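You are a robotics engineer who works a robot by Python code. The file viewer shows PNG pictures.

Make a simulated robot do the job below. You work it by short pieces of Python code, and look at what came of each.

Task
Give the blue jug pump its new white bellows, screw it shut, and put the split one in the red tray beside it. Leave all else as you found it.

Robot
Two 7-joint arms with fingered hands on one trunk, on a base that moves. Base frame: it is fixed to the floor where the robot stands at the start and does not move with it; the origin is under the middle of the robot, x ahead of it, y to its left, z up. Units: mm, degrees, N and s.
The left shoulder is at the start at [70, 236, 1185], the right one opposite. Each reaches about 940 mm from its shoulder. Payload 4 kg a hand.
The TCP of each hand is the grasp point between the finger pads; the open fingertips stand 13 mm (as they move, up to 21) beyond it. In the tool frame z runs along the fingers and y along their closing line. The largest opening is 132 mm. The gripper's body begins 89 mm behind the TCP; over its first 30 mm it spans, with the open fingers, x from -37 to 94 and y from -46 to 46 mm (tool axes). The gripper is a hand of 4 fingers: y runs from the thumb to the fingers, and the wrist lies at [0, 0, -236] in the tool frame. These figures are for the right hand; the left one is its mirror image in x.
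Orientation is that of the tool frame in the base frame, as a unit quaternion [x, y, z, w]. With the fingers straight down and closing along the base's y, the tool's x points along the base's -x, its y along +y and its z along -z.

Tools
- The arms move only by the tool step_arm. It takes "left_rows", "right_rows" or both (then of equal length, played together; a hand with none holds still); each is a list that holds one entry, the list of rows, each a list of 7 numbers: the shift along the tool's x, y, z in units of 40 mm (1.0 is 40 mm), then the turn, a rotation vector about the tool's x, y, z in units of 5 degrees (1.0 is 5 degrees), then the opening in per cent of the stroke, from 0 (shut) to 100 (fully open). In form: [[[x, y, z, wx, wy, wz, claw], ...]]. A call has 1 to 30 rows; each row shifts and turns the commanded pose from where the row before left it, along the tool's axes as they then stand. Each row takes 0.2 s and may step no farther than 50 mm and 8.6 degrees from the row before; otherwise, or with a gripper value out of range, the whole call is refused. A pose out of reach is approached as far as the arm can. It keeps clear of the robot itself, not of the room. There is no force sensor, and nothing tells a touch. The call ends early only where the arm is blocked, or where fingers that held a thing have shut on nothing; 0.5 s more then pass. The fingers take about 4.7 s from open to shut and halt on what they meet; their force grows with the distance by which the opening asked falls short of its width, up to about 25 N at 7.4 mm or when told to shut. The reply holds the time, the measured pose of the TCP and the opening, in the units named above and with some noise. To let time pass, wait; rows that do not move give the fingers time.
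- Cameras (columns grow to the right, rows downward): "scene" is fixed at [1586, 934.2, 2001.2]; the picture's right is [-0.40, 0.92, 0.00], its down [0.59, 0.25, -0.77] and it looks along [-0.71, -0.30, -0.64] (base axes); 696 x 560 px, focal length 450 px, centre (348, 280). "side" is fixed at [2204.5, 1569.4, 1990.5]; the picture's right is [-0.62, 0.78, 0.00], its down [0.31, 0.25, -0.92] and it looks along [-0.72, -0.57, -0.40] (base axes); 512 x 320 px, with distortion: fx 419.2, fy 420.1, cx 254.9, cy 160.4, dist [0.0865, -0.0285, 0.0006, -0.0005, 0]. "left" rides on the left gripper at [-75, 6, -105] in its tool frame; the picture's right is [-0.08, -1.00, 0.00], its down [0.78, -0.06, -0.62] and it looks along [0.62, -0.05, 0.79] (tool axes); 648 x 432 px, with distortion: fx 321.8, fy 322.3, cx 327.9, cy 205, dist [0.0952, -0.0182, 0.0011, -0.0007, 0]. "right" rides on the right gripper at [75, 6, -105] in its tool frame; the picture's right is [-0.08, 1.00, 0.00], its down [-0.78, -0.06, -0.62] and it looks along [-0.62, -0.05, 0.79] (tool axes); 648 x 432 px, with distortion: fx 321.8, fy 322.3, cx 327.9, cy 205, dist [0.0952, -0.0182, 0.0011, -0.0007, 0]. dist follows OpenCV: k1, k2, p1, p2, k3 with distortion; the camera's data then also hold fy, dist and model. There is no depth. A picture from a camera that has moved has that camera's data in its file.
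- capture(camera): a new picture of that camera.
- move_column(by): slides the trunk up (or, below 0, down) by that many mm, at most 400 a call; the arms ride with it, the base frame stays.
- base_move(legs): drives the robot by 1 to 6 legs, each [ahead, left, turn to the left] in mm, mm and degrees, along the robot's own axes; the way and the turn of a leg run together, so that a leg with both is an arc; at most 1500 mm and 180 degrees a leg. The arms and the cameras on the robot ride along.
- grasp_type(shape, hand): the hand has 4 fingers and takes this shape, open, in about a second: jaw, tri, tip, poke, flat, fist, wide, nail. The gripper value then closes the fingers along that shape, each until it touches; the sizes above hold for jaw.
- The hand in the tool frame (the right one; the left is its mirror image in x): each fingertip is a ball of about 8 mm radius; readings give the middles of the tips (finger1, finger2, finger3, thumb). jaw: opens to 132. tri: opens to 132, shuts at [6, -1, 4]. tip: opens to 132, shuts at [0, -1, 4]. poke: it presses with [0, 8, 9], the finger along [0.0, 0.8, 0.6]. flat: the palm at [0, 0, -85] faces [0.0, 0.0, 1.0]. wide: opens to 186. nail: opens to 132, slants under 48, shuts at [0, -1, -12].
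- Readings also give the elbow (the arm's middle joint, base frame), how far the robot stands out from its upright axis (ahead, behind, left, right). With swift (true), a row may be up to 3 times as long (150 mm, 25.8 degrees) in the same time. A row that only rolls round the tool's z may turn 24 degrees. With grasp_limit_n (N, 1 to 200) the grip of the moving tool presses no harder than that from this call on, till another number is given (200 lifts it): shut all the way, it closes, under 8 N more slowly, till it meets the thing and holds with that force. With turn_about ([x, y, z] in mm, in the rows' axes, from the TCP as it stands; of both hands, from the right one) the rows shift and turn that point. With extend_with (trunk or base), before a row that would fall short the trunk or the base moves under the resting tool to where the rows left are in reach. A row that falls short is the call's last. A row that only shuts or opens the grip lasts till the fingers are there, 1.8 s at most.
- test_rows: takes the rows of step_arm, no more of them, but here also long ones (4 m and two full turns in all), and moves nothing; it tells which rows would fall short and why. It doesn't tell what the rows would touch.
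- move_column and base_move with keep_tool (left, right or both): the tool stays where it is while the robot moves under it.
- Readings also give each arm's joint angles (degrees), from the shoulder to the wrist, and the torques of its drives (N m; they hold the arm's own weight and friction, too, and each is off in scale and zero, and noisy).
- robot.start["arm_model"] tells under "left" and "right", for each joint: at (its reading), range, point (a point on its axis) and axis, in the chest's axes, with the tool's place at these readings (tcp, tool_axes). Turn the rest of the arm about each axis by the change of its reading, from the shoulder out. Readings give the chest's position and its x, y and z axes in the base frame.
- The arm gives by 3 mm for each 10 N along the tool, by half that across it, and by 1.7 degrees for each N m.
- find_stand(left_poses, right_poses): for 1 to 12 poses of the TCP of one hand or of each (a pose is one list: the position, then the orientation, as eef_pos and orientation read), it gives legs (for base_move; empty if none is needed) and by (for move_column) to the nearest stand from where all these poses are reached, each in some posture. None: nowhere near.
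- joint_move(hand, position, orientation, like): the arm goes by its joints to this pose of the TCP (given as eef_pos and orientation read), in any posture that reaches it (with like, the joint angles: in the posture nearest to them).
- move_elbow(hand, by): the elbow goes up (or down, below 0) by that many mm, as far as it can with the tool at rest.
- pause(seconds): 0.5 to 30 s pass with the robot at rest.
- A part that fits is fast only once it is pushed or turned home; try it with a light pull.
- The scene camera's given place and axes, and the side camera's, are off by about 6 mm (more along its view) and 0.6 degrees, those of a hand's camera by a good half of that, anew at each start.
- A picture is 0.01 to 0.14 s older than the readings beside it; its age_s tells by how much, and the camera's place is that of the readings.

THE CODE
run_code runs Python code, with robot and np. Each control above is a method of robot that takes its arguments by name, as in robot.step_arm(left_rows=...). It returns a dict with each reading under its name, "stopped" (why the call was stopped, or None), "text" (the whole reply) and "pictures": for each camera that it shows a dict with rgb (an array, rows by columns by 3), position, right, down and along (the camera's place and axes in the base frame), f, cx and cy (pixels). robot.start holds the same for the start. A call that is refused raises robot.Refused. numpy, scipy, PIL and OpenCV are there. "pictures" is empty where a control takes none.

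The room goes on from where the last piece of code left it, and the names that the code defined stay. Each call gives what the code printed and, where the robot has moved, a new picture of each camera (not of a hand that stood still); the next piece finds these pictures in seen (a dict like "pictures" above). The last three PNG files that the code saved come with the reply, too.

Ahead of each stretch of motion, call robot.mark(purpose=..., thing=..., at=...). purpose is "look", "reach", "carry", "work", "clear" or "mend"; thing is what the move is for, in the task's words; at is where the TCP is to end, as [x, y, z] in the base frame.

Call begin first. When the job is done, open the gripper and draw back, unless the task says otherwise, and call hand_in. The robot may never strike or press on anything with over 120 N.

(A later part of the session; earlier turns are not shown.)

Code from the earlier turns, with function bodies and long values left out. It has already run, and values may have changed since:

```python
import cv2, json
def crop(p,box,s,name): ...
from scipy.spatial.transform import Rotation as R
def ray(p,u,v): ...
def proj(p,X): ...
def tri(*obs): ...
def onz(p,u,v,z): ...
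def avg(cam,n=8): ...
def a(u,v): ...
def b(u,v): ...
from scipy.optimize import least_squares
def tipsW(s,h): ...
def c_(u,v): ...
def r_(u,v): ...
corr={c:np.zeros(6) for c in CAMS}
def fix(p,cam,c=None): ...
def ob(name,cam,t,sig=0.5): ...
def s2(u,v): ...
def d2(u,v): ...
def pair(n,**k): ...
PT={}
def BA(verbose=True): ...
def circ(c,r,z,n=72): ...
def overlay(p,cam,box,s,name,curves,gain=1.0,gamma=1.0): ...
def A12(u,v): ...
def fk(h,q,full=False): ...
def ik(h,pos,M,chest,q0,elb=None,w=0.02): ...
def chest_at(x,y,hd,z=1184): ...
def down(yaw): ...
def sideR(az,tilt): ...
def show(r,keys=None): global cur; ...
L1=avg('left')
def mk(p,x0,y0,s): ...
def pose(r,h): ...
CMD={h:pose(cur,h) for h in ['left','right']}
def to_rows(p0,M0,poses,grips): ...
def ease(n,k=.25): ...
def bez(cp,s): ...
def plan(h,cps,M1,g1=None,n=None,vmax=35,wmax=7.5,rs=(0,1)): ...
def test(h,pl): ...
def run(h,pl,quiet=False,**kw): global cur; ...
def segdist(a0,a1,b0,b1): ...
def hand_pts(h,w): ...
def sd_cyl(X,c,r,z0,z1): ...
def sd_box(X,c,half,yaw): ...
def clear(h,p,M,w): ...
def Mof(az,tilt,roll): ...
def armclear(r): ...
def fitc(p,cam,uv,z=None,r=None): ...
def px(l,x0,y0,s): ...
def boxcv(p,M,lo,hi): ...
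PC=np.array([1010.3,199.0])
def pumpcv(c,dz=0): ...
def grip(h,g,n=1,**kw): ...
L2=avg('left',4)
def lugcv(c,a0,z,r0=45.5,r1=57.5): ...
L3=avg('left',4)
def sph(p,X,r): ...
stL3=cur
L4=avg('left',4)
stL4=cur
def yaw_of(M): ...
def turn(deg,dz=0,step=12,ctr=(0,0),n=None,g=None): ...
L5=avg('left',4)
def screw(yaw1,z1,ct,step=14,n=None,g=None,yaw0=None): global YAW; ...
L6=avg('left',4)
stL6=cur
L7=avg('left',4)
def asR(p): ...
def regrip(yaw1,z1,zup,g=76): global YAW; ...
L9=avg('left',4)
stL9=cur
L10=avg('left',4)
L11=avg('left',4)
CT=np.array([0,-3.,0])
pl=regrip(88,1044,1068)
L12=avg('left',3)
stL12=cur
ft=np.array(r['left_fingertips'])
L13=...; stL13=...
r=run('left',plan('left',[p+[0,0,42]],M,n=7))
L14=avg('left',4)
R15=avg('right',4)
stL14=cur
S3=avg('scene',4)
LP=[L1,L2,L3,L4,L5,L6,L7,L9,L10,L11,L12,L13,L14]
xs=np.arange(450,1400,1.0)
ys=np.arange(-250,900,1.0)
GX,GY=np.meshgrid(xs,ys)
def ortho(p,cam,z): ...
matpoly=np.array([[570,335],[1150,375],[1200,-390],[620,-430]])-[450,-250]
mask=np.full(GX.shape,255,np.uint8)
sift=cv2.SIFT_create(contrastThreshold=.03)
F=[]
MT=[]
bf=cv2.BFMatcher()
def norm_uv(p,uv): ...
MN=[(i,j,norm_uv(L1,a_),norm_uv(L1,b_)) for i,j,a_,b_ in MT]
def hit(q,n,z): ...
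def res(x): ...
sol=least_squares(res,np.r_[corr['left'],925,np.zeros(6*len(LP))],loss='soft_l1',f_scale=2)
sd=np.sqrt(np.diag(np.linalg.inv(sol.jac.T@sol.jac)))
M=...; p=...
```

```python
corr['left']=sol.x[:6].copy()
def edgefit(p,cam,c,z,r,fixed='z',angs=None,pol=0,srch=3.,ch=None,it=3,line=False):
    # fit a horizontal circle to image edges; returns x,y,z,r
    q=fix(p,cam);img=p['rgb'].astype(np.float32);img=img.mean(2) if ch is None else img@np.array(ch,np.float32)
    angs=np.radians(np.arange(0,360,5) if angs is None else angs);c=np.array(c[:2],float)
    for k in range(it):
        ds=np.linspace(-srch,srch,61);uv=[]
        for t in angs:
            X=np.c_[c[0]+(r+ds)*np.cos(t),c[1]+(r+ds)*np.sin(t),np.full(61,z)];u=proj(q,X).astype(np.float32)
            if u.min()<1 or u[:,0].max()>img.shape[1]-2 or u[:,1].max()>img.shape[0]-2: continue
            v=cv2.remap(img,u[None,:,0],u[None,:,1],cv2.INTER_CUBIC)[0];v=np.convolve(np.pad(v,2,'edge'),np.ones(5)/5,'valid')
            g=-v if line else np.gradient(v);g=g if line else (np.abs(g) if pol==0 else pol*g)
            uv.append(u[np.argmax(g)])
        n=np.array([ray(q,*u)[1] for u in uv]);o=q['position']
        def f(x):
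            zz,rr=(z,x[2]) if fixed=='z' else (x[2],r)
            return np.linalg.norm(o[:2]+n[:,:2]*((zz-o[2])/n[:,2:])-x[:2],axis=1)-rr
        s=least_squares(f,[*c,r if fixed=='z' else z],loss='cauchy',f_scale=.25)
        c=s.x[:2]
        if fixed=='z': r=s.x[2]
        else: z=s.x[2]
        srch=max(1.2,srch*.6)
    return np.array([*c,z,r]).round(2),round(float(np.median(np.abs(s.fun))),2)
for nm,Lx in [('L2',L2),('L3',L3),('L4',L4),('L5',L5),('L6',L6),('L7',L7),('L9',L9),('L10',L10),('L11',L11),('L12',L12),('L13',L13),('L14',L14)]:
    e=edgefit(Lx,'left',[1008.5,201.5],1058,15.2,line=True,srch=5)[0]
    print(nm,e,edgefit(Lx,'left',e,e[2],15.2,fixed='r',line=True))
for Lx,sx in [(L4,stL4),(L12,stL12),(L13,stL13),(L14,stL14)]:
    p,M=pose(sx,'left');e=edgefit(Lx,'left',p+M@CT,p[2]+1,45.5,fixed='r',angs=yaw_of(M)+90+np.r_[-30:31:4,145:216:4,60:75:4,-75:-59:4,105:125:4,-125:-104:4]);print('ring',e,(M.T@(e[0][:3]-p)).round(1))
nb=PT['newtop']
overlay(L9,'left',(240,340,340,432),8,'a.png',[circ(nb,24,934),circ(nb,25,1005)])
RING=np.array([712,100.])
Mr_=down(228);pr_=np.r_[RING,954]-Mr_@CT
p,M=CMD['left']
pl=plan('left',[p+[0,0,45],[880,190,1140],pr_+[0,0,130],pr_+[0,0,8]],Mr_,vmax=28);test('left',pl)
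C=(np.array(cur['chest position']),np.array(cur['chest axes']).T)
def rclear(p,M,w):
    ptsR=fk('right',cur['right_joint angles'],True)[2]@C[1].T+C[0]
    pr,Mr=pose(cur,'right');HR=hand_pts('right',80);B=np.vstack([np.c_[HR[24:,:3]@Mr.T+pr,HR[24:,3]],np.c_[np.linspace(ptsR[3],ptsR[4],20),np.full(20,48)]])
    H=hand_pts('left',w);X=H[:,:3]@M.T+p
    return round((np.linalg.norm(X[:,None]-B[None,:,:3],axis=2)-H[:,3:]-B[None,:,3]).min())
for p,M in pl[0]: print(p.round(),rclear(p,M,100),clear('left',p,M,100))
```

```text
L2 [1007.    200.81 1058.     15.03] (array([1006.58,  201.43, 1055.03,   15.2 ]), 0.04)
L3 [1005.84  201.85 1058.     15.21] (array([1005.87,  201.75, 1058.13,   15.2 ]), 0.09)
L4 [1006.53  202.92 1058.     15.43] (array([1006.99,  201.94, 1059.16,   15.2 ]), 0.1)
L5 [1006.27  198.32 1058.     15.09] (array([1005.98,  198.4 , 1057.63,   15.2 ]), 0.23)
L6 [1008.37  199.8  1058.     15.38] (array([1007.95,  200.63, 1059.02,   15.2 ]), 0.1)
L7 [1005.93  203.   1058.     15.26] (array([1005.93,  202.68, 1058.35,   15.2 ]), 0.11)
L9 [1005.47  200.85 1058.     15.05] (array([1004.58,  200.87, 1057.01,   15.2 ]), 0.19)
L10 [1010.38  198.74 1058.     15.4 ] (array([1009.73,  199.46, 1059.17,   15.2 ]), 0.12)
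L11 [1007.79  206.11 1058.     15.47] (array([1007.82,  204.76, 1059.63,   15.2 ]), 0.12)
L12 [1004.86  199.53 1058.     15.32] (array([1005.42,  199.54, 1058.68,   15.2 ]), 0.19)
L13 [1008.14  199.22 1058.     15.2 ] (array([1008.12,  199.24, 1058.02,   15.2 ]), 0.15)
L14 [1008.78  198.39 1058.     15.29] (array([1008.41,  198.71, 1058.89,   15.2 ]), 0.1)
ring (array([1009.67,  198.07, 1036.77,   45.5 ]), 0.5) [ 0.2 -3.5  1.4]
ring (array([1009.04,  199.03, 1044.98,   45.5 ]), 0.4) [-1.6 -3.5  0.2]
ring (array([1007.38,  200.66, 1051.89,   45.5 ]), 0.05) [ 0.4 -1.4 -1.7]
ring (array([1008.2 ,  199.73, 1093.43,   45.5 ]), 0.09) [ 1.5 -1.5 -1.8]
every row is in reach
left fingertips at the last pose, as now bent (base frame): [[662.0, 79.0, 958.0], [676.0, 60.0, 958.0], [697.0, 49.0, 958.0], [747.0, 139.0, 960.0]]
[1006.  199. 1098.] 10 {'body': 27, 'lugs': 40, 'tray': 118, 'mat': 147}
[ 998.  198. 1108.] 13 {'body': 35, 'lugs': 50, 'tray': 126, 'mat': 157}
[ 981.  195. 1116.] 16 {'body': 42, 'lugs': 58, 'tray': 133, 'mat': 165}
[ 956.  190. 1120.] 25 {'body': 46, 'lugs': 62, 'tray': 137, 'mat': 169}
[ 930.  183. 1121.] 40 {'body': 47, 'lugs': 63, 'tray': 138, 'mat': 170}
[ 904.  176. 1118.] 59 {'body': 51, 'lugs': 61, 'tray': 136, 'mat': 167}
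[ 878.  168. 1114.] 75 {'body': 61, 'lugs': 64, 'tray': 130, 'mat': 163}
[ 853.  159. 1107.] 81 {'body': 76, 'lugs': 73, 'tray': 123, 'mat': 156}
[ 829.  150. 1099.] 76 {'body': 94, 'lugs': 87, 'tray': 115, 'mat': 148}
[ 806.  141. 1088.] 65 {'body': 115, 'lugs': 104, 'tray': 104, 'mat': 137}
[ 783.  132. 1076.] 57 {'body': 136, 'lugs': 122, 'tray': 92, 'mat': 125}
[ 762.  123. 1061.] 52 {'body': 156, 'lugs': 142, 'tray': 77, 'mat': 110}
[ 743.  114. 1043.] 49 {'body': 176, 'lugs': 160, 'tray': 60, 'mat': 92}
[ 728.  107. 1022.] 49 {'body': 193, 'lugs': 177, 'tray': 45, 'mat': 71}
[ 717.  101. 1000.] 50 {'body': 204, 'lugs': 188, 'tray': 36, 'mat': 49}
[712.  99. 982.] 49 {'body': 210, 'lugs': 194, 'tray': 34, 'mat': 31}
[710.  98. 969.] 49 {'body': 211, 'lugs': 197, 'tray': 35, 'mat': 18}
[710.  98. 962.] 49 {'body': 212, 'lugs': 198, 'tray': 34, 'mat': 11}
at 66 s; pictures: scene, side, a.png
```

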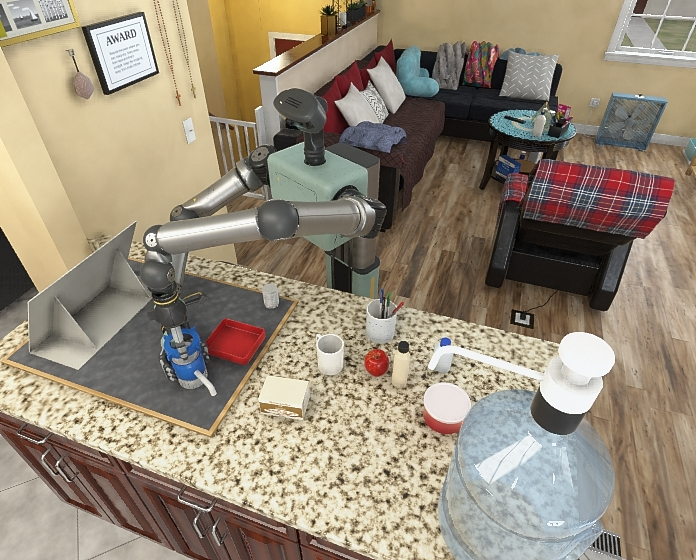

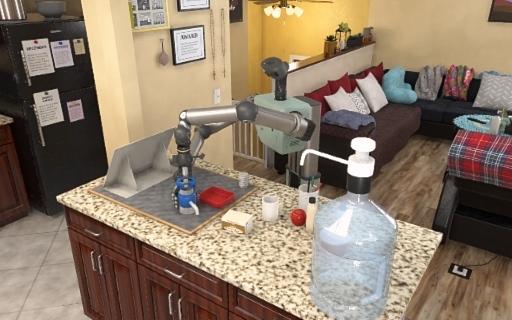

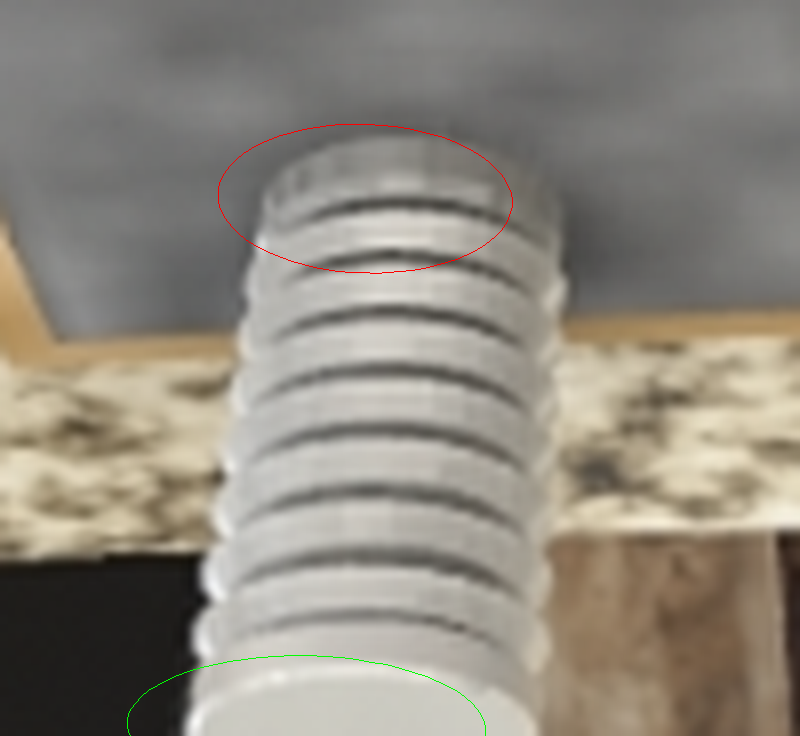

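```python
robot.mark(purpose='carry',thing='screw ring of the pump, to the mat',at=pr_.round().tolist())
p,M=CMD['left']
pl=plan('left',[p+[0,0,55],[880,200,1150],pr_+[0,0,130],pr_+[0,0,1]],Mr_,vmax=28)
r=run('left',pl);show(r)
L15=avg('left',4);stL15=cur;S4=avg('scene',4)
crop(S4,(150,270,290,410),7,'a.png')
```

```text
left t 69.9 pos [709.6  98.2 955.7] err [-0.4  0.4  0.7] rot err [ 0.1 -0.  -0.1] w 78.6 q [106.7, -8.4, -112.1, 97.8, -63.5, 13.0, 86.0] tau [17.49, 2.87, 8.2, -1.76, 0.11, -0.03, 0.11] stopped None
t 69.9 stopped None base [373.0, 348.8, -21.9] chest [375.5, 347.7, 1298.4]
left [709.6, 98.2, 955.7] yawY -132.1 z [ 0.001  0.002 -1.   ] w 78.6 q [106.7, -8.4, -112.1, 97.8, -63.5, 13.0, 86.0] tau [17.49, 2.87, 8.2, -1.76, 0.11, -0.03, 0.11] elb [799.3, 343.5, 1385.9]
right [1011.3, 198.4, 981.0] yawY -35.3 z [ 0.574  0.812 -0.108] w 73.9 q [62.3, 26.8, -93.3, 72.6, 4.5, 29.6, 154.4] tau [21.06, 2.2, 9.11, 1.83, 1.79, 0.24, 0.24] elb [566.5, -120.7, 1147.4]
at 70 s; pictures: scene, left, side, a.png
```

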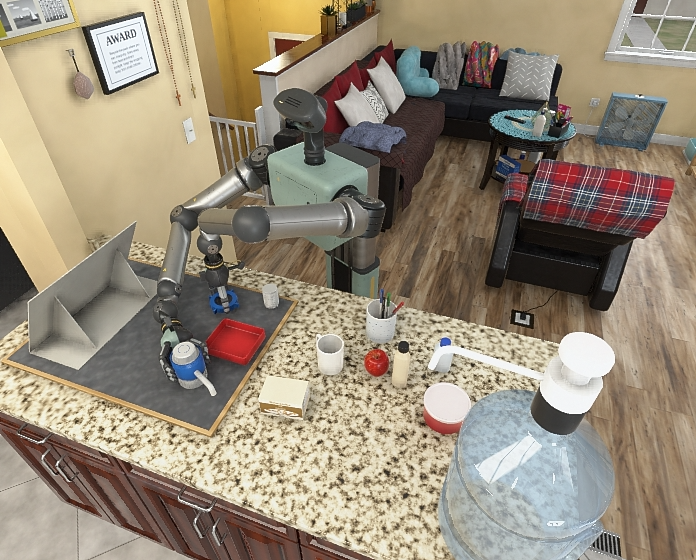

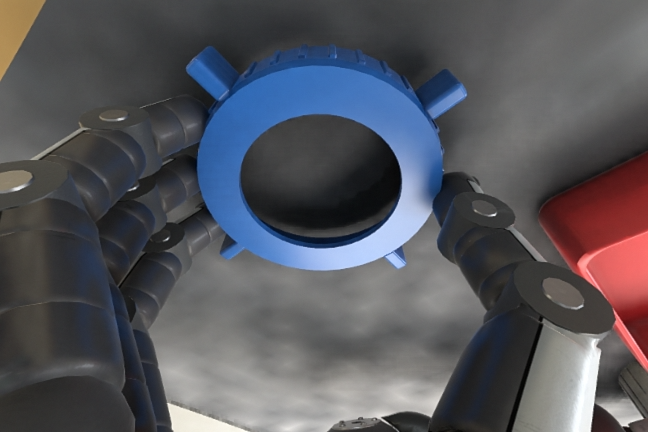

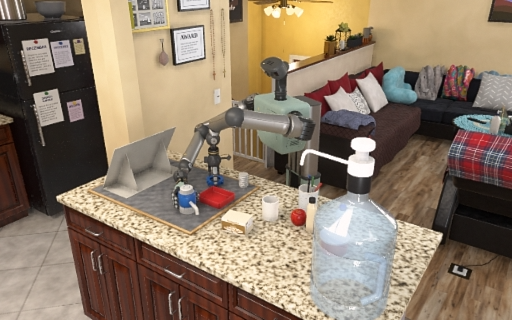

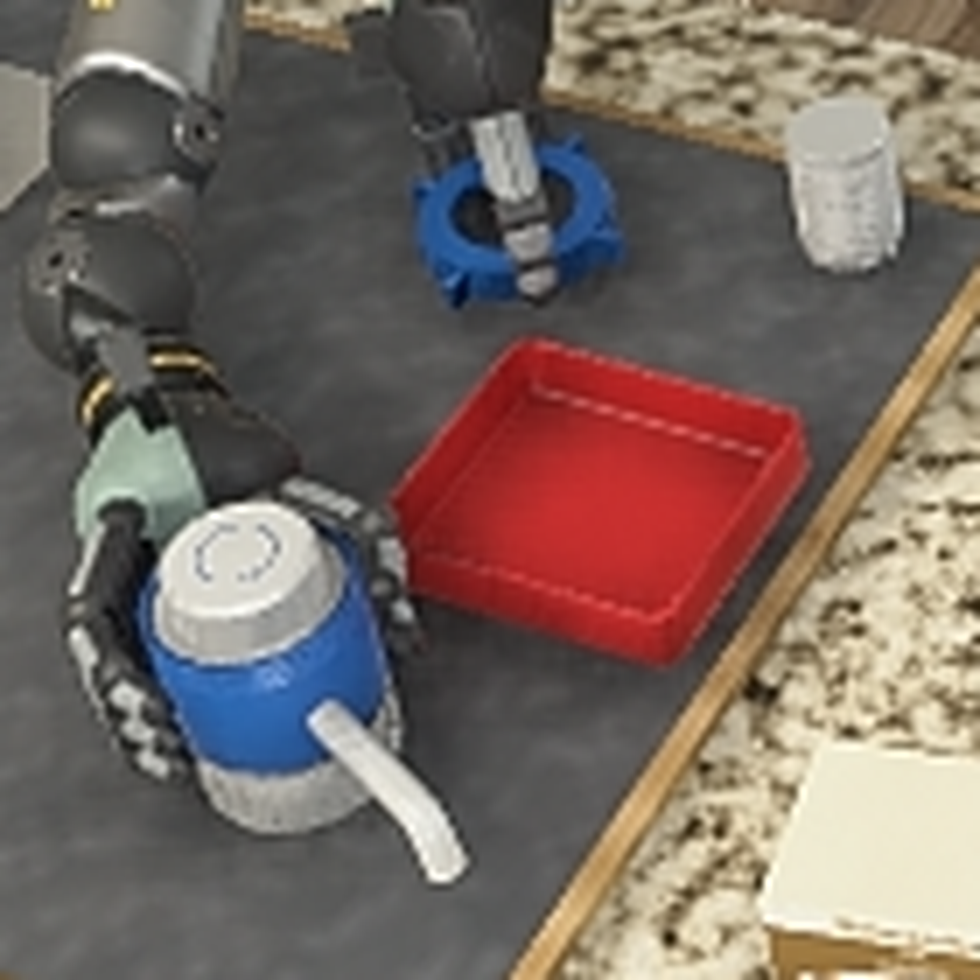

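```python
p,M=CMD['left'];p=p-[0,0,2]
r=run('left',([(p,M)],[0]))
RINGPOSE=(p.copy(),M.copy());stRing=cur
robot.mark(purpose='clear',thing='screw ring of the pump',at=(p+[0,0,30]).round().tolist())
p2=p+M@[0,-2,0]
r=run('left',([(p,M),(p2,M),(p2,M),(p2,M)],[78]*4))
L16=avg('left',3);stL16=cur
BC=np.array([1008.0,199.7]);Mb=down(245)
robot.mark(purpose='reach',thing='white button of the pump',at=[1007,197,1054])
pb=np.r_[BC,1080]-Mb@[0,-2,0]
pl=plan('left',[p2+[0,0,130],[860,220,1170],pb+[0,0,70],pb],Mb,vmax=30,rs=(.15,.9))
pl=(pl[0],[78]*4+[60]*(len(pl[0])-4))
print([rclear(p,M,85) for p,M in pl[0]])
r=run('left',pl)
L17=avg('left',4);stL17=cur
e=edgefit(L17,'left',BC,1058.5,15.2,line=True,srch=5)[0];e=edgefit(L17,'left',e,e[2],15.2,fixed='r',line=True)[0];print(e)
overlay(L17,'left',(180,40,470,280),4,'a.png',[circ(e,15.2,e[2]),circ(e,30,e[2]-3),circ(e,41,e[2]-21)])
crop(L16,(0,0,648,432),1,'b.png')
```

```text
left t 70.5 pos [709.1  98.7 953.8] err [-0.9  0.9  0.8] rot err [ 0.1 -0.  -0.1] w 78.6 q [106.5, -8.5, -112.3, 97.8, -63.4, 12.7, 86.0] tau [17.47, 2.98, 8.23, -1.73, 0.12, -0.03, 0.04] stopped None
left t 72.5 pos [710.6  98.8 952.7] err [-0.7 -0.5 -0.3] rot err [ 0.   0.1 -0.1] w 103.3 q [106.5, -8.2, -112.3, 97.8, -63.4, 12.8, 85.8] tau [17.66, 2.44, 7.99, -2.0, 0.03, 0.02, 0.03] stopped None
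[50, 50, 53, 54, 56, 60, 67, 77, 89, 94, 86, 67, 49, 36, 28, 24, 18, 14, 13]
left t 76.6 pos [1006.3  197.6 1081. ] err [-0.9 -0.3  1. ] rot err [0.  0.1 0.3] w 78.2 q [117.8, 6.4, -128.0, 67.3, -68.4, 38.4, 56.2] tau [23.75, 1.6, 6.5, -4.42, 0.12, -0.03, 0.13] stopped None
[1008.63  199.48 1056.8    15.2 ]
at 77 s; pictures: scene, left, side, a.png, b.png
```

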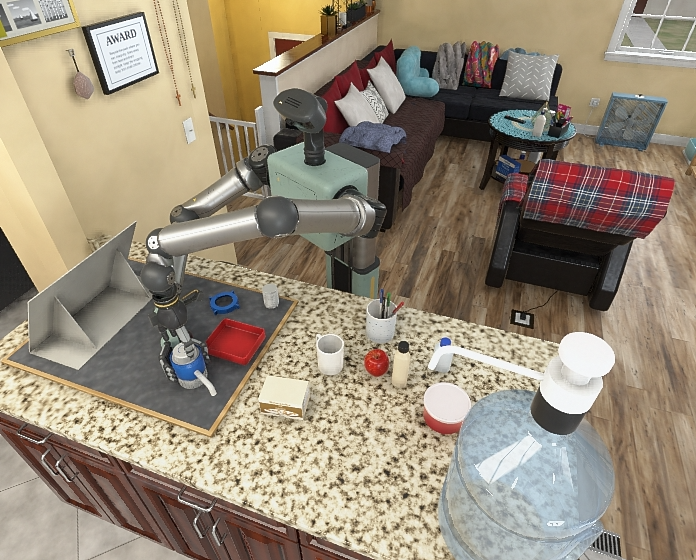

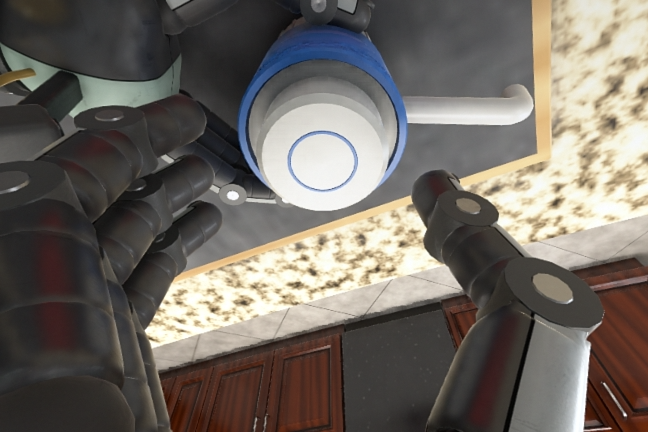

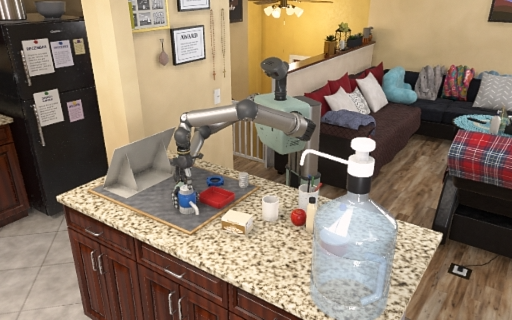

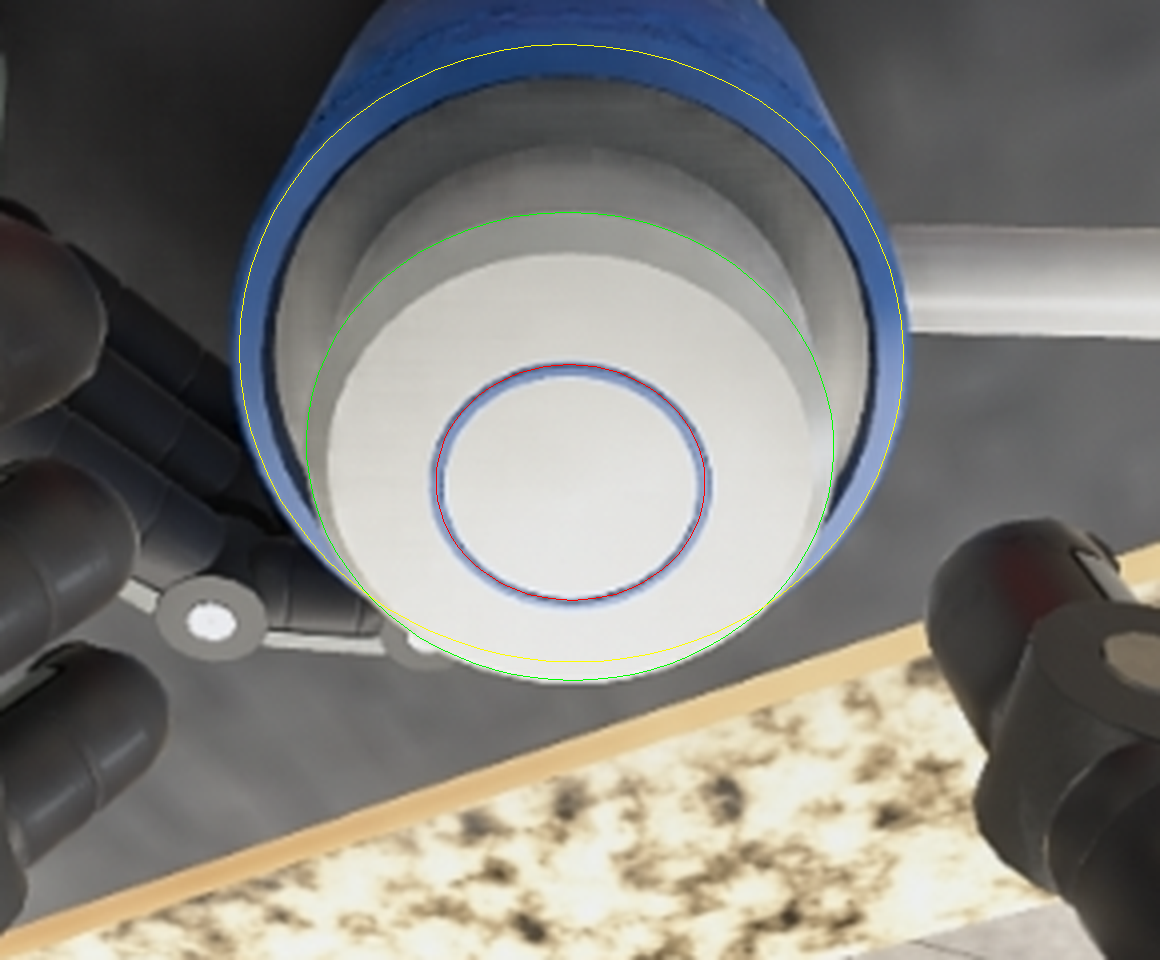

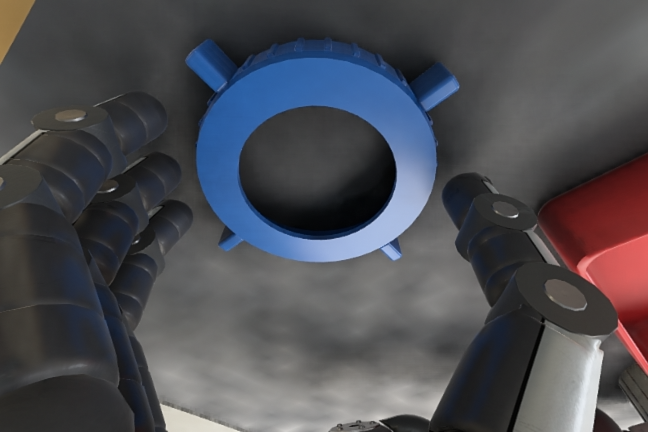

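```python
def ringfit(Lx,sx,c0,z0):
    p,M=pose(sx,'left');e=edgefit(Lx,'left',c0,z0,45.5,fixed='r',srch=4,it=5,angs=yaw_of(M)+90+np.r_[-30:31:4,145:216:4,60:75:4,-75:-59:4,105:125:4,-125:-104:4]);return e,(M.T@(e[0][:3]-p)).round(1)
print('ring on mat',ringfit(L16,stL16,RING,950))
BC=np.array([1008.4,199.6])
r=run('left',plan('left',[np.r_[BC,1053]+[.7,.3,0]-Mb@[0,-2.5,0]],Mb,g1=56,n=4))
r=grip('left',0);print(r['left_fingertips'])
L18=avg('left',4);R16=avg('right',4);stL18=cur;BUTPOSE=CMD['left']
crop(L18,(0,0,648,432),1.5,'a.png');crop(R16,(0,0,648,432),1.5,'b.png')
```

```text
ring on mat ((array([709.64, 100.38, 951.44,  45.5 ]), 0.06), array([-1.8, -0.5,  1.3]))
left t 77.9 pos [1006.4  198.6 1054.7] err [-1.6  1.   1.7] rot err [-0.1  0.2  0.2] w 73.1 q [115.0, 7.0, -127.8, 67.8, -66.8, 35.6, 57.0] tau [23.19, 0.17, 6.59, -5.03, 0.0, 0.0, 0.08] stopped None
left t 80.0 pos [1007.2  196.8 1053.5] err [-0.8 -0.8  0.5] rot err [-0.1  0.1  0.2] w 48.0 q [115.0, 6.9, -127.8, 67.7, -66.8, 35.6, 57.1] tau [23.23, 1.37, 6.23, -4.54, 0.02, 0.01, 0.04] stopped None
[[-22.7, 26.5, 5.3], [-0.6, 33.8, 4.6], [23.0, 24.8, 4.9], [0.1, -37.0, 3.2]]
at 80 s; pictures: scene, left, side, a.png, b.png
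```

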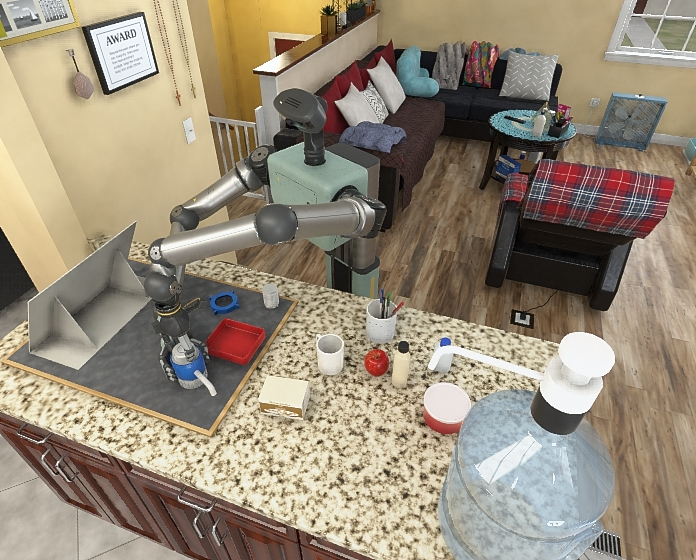

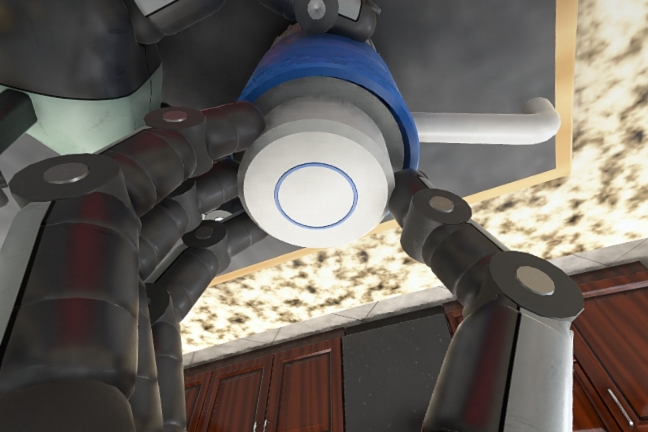

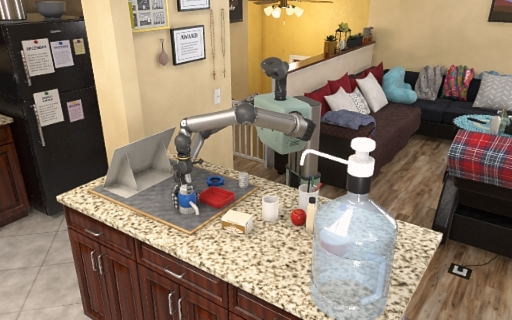

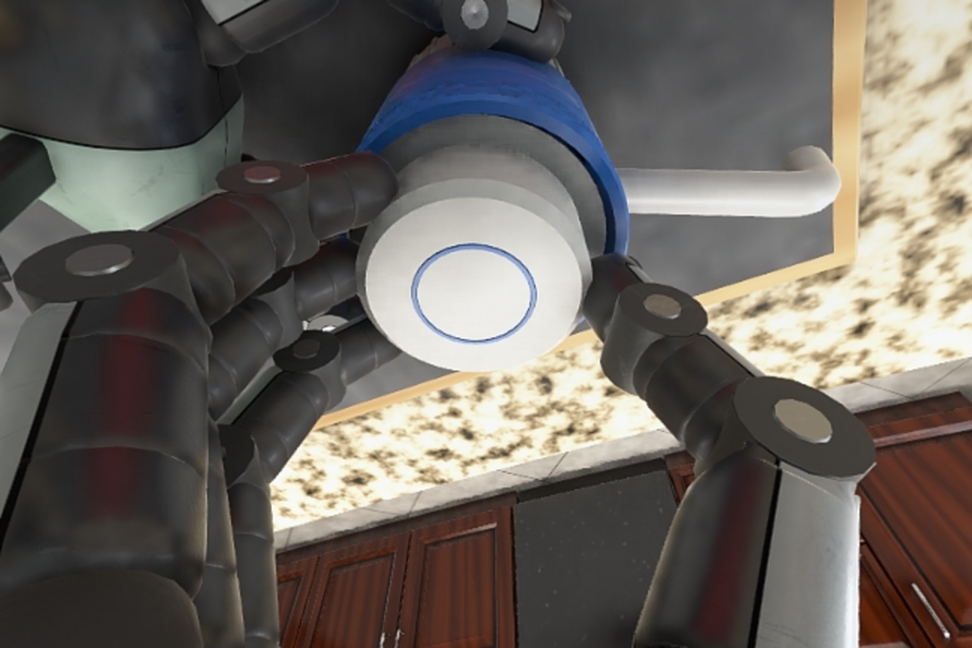

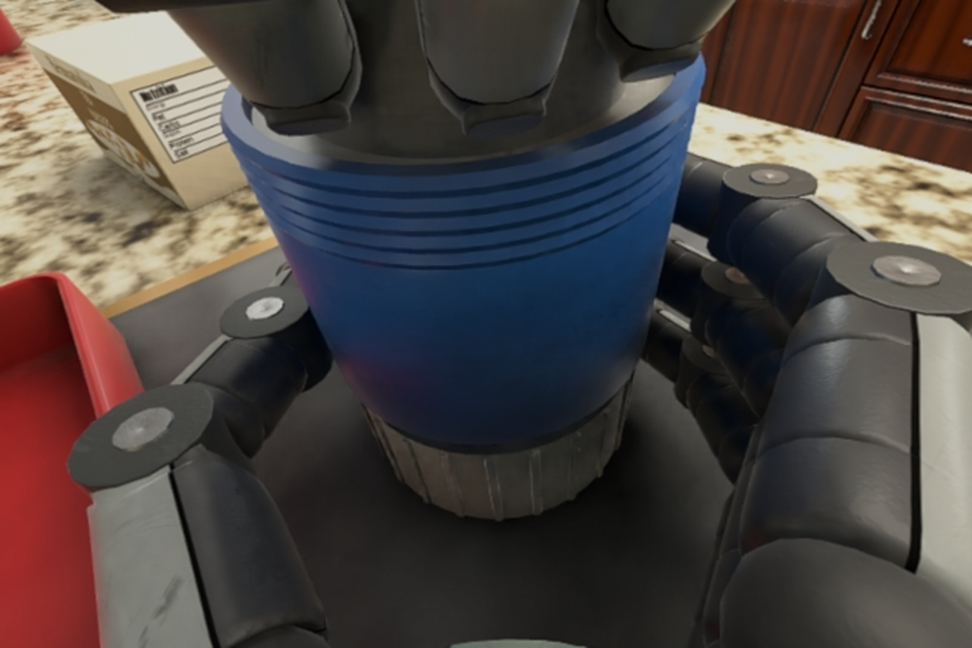

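```python
robot.mark(purpose='carry',thing='white button of the pump, to the mat',at=[730,250,955])
p,M=CMD['left']
r=run('left',plan('left',[p+[0,0,12]],M,n=4))
R17=avg('right',3);L19=avg('left',3);stL19=cur
crop(L19,(0,0,648,432),1.5,'a.png');overlay(R17,'right',(0,0,648,432),2,'b.png',[],gamma=.7);show(r)
```

```text
left t 81.1 pos [1006.7  198.2 1067. ] err [-1.3  0.6  2. ] rot err [-0.1  0.1  0.3] w 47.9 q [116.1, 6.7, -127.5, 67.5, -67.8, 36.6, 56.6] tau [23.04, 0.61, 6.11, -5.07, -0.03, 0.09, 0.04] stopped None
t 81.1 stopped None base [373.0, 348.8, -21.9] chest [376.9, 347.9, 1298.9]
left [1006.7, 198.2, 1067.0] yawY -114.7 z [-0.002 -0.002 -1.   ] w 47.9 q [116.1, 6.7, -127.5, 67.5, -67.8, 36.6, 56.6] tau [23.04, 0.61, 6.11, -5.07, -0.03, 0.09, 0.04] elb [828.4, 437.0, 1434.2]
right [1011.2, 198.5, 981.0] yawY -35.3 z [ 0.574  0.812 -0.108] w 73.9 q [62.4, 27.0, -93.3, 72.8, 4.5, 29.6, 154.4] tau [21.1, 1.06, 8.67, 2.31, 1.71, 0.37, 0.23] elb [567.0, -122.0, 1147.6]
at 81 s; pictures: scene, left, side, a.png, b.png
```

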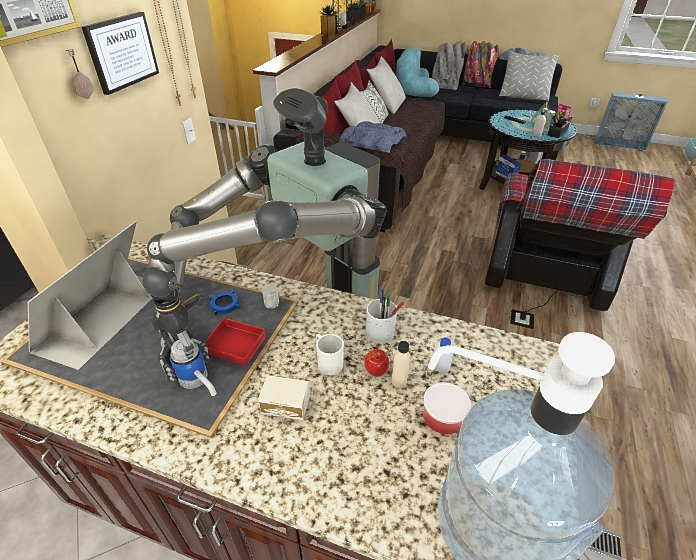

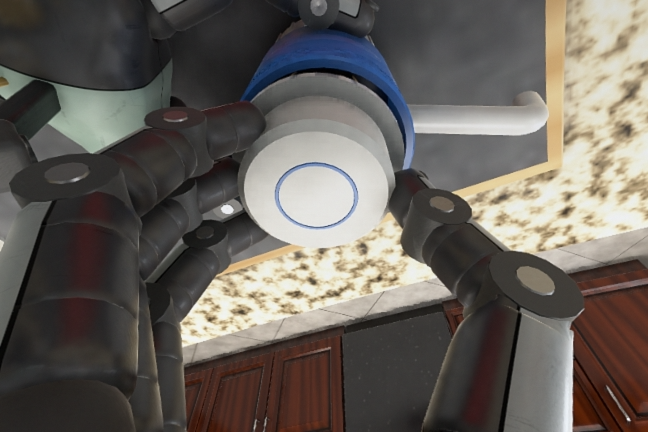

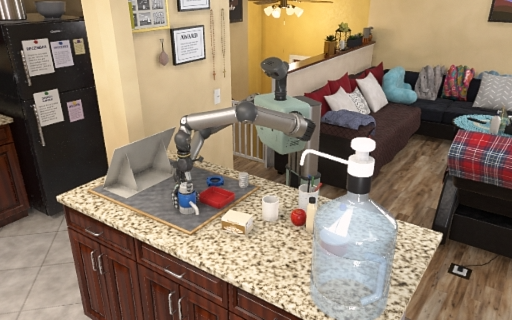

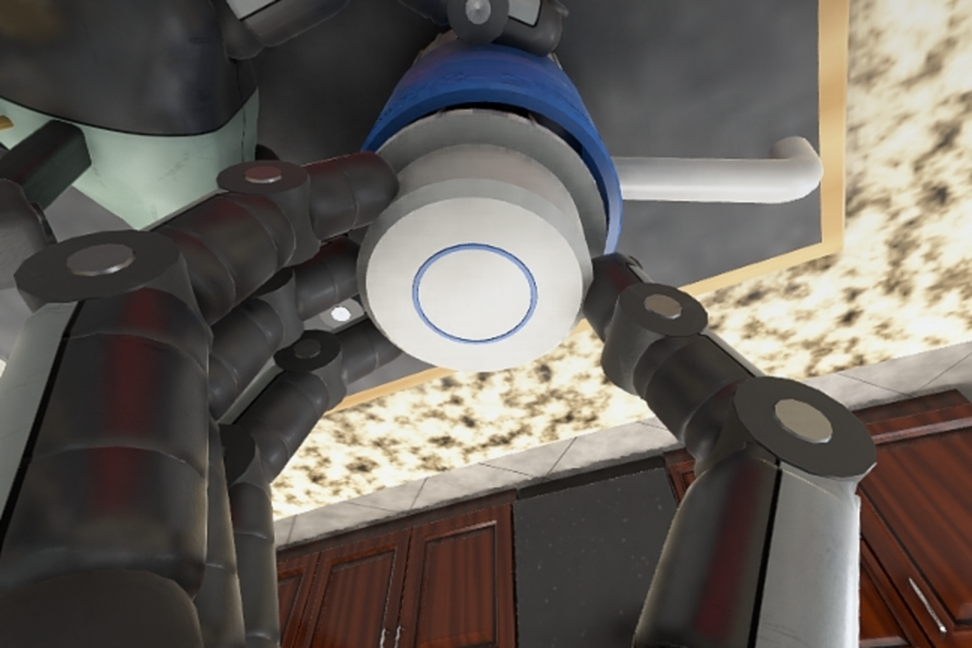

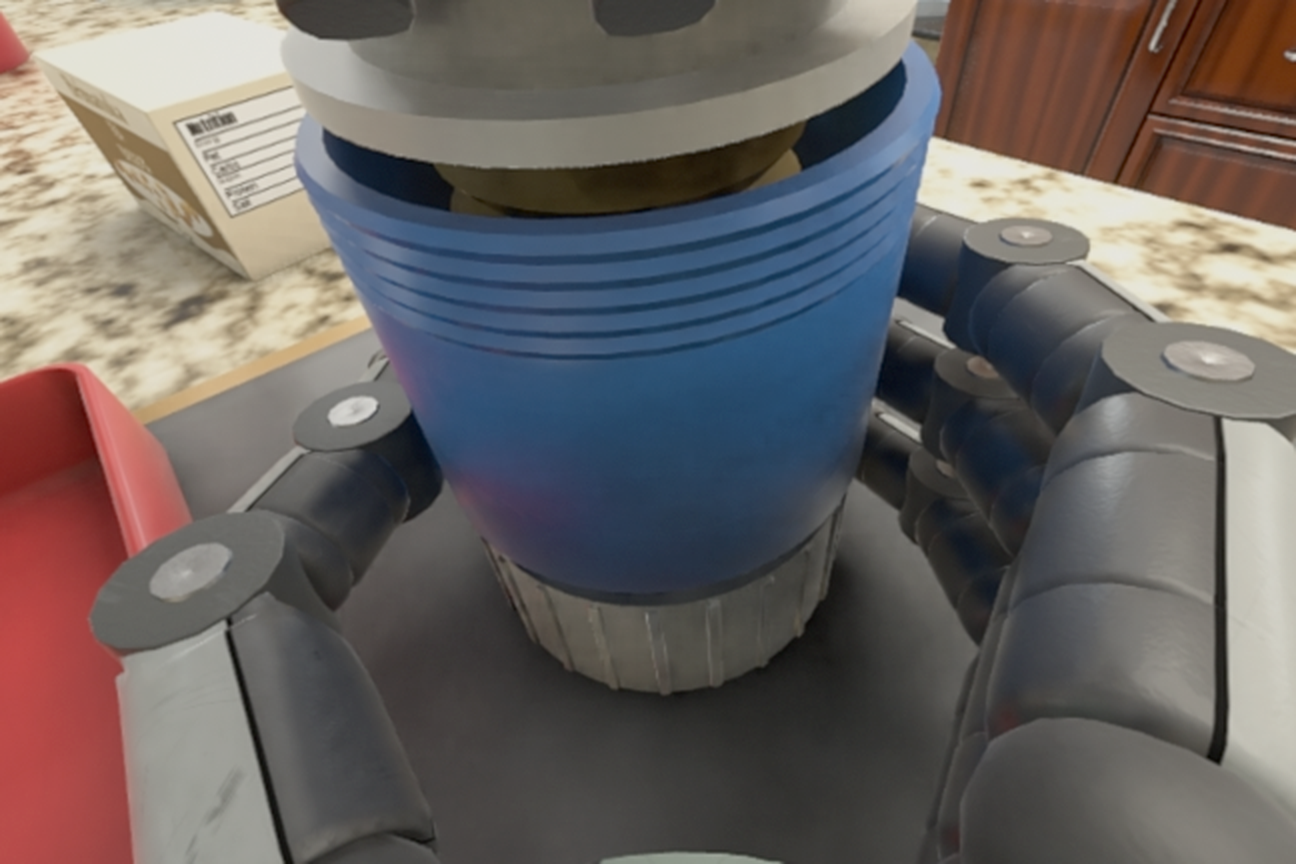

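```python
def frame(tx,ty): return R.from_rotvec(np.radians([tx,ty,0])).as_matrix()
def circ3(c,F_,r,dz,angs=None):
    t=np.radians(np.linspace(0,360,73) if angs is None else angs);return np.c_[r*np.cos(t),r*np.sin(t),np.full(len(t),dz)]@F_.T+c
def modelfit(p,cam,x0,circs,free=(0,1,2,3,4),srch=2.5,it=5,freec=()):
    # circs: [r,dz,angs,kind]; freec: list of (index,0|1) of circle params to fit too
    q=fix(p,cam);img=p['rgb'].astype(np.float32);x=np.array(x0,float);circs=[list(c_) for c_ in circs];free=list(free)
    for k in range(it):
        F_=frame(*x[3:5]);obs=[]
        for r,dz,angs,kind in circs:
            ds=np.linspace(-srch,srch,51);uv=[]
            for t in np.radians(angs):
                X=np.c_[(r+ds)*np.cos(t),(r+ds)*np.sin(t),np.full(51,dz)]@F_.T+x[:3];u=proj(q,X).astype(np.float32)
                if u.min()<1 or u[:,0].max()>img.shape[1]-2 or u[:,1].max()>img.shape[0]-2: continue
                v=cv2.remap(img,u[None,:,0],u[None,:,1],cv2.INTER_CUBIC)[0];v=cv2.blur(v,(1,5))
                g=-v[:,0] if kind=='line' else np.linalg.norm(np.gradient(v,axis=0),axis=1)
                uv.append(u[np.argmax(g)])
            obs.append(norm_uv(p,uv)@np.array([q['right'],q['down'],q['along']]))
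        def f(y):
            xx=x.copy();xx[free]=y[:len(free)];cc=[c_[:2] for c_ in circs]
            for (i,j),v in zip(freec,y[len(free):]): cc[i][j]=v
            F_=frame(*xx[3:5]);o=F_.T@(q['position']-xx[:3]);out=[]
            for (r,dz),n in zip(cc,obs):
                n=n@F_;out.append(np.linalg.norm(o[:2]+n[:,:2]*((dz-o[2])/n[:,2:]),axis=1)-r)
            return np.concatenate(out)
        s=least_squares(f,np.r_[x[free],[circs[i][j] for i,j in freec]],loss='cauchy',f_scale=.25 if k>1 else .7)
        x[free]=s.x[:len(free)]
        for (i,j),v in zip(freec,s.x[len(free):]): circs[i][j]=v
        srch=max(1.,srch*.7)
    return x.round(2),[(round(float(c_[0]),2),round(float(c_[1]),2)) for c_ in circs],round(float(np.median(np.abs(s.fun))),2)
def mcv(x,cs): return [circ3(x[:3],frame(*x[3:5]),r,dz) for r,dz in cs]
cd=245-90
allA=np.arange(0,360,8)
f17=modelfit(L17,'left',[1008.5,199.5,1058,0,0],[[15.2,0,allA,'line'],[27,0,cd+np.arange(-100,80,6),'e'],[30,-3,cd+np.r_[-30:31:6,140:220:6],'e'],[36.3,-23,cd+np.arange(-110,111,6),'e']],free=(0,1,2),freec=[(1,0),(2,0),(2,1),(3,0),(3,1)],srch=1.2)
print(f17)
BM=f17[1]
def butfit(Lx,sx,x0=None):
    p,M=pose(sx,'left');cd=yaw_of(M)-90
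    e=edgefit(Lx,'left',p+M@[-1,1,0],p[2]+4,15.2,line=True,srch=5)[0]
    return modelfit(Lx,'left',[*e[:3],0,0] if x0 is None else x0,[[*BM[0],allA,'line'],[*BM[1],cd+np.arange(-100,100,6),'e'],[*BM[2],cd+np.r_[-30:31:6,140:220:6],'e'],[*BM[3],cd+np.arange(-70,40,5),'e']],srch=2,it=7)
f19=butfit(L19,stL19);print(f19)
p,M=pose(stL19,'left');print(M.T@(f19[0][:3]-p),M.T@frame(*f19[0][3:5])[:,2])
overlay(L19,'left',(180,40,470,280),4,'a.png',mcv(f19[0],BM))
overlay(L17,'left',(180,40,470,280),4,'b.png',mcv(f17[0],BM))
```

```text
(array([1008.71,  199.46, 1056.75,    0.  ,    0.  ]), [(15.2, 0.0), (27.15, 0.0), (30.24, -2.73), (37.46, -24.58)], 0.08)
(array([1.00610e+03, 1.96740e+02, 1.07113e+03, 7.70000e-01, 7.70000e-01]), [(15.2, 0.0), (27.15, 0.0), (30.24, -2.73), (37.46, -24.58)], 0.12)
[ 0.05894922  1.5869613  -4.12632752] [ 0.01630001  0.00897115 -0.9998269 ]
at 81 s; pictures: a.png, b.png
```

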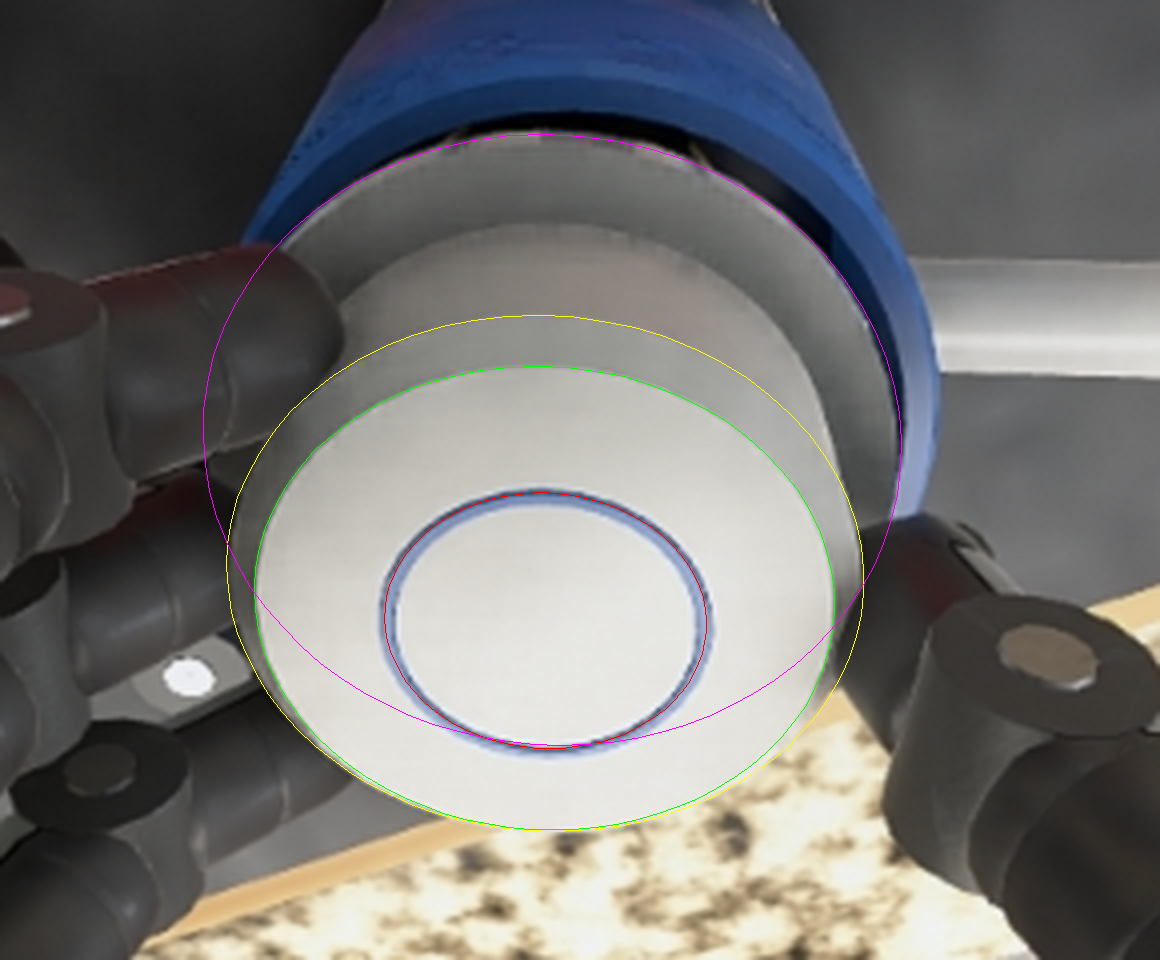

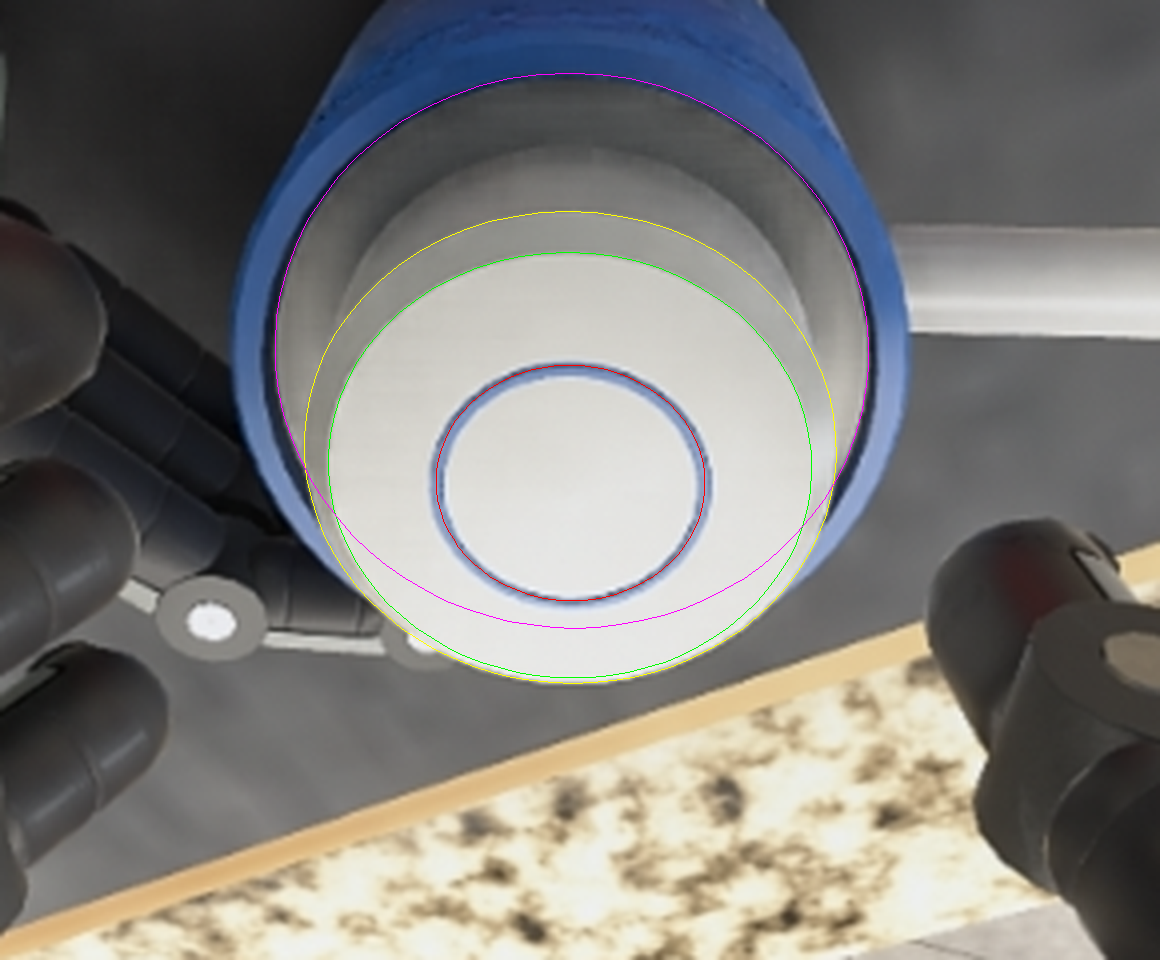

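```python
BUT=np.array([728,248.]);Mb2=down(255)
p,M=CMD['left'];pb2=np.r_[BUT,955.]
pl1=[(p+[0,0,dz],M) for dz in (6,16,30)]
CMD['left']=pl1[-1];pl=plan('left',[p+[0,0,70],[850,235,1120],pb2+[0,0,120],pb2],Mb2,vmax=28);CMD['left']=(p,M)
pl=(pl1+pl[0],[0]*(3+len(pl[0])))
def nbclear(p,M,w):
    H=hand_pts('left',w);X=H[:,:3]@M.T+p;return round((sd_cyl(X,np.array([644,246.]),27,930,1010)-H[:,3]).min())
print([(rclear(p,M,60),clear('left',p,M,80)['tray'],nbclear(p,M,80)) for p,M in pl[0]])
r=run('left',pl);show(r)
L20=avg('left',4);R18=avg('right',4);stL20=cur;S5=avg('scene',4)
crop(S5,(150,270,290,410),7,'a.png');overlay(R18,'right',(0,0,648,432),2,'b.png',[],gamma=.7)
```

```text
[(21, 99, 293), (25, 108, 298), (29, 121, 306), (31, 126, 306), (33, 131, 299), (33, 132, 282), (34, 133, 260), (43, 131, 235), (57, 126, 210), (75, 120, 184), (88, 112, 158), (98, 102, 133), (112, 90, 107), (127, 75, 81), (142, 57, 57), (155, 41, 38), (164, 30, 30), (164, 29, 26), (163, 30, 26), (163, 29, 26)]
left t 85.5 pos [726.8 246.7 955.8] err [-1.2 -1.3  0.8] rot err [-0.1  0.1 -0.2] w 47.9 q [108.9, 13.6, -115.1, 125.3, -62.8, 3.5, 115.4] tau [16.64, 1.03, 7.26, -0.31, 0.14, -0.1, 0.03] stopped None
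t 85.5 stopped None base [373.0, 348.8, -21.9] chest [376.8, 348.2, 1298.8]
left [726.8, 246.7, 955.8] yawY -105.2 z [-0.002 -0.002 -1.   ] w 47.9 q [108.9, 13.6, -115.1, 125.3, -62.8, 3.5, 115.4] tau [16.64, 1.03, 7.26, -0.31, 0.14, -0.1, 0.03] elb [851.0, 469.1, 1397.0]
right [1011.2, 198.5, 981.0] yawY -35.3 z [ 0.574  0.812 -0.108] w 73.9 q [62.4, 26.9, -93.3, 72.7, 4.5, 29.7, 154.5] tau [20.78, 1.1, 8.87, 2.21, 1.75, 0.29, 0.24] elb [564.8, -119.7, 1141.8]
at 85 s; pictures: scene, left, side, a.png, b.png
```

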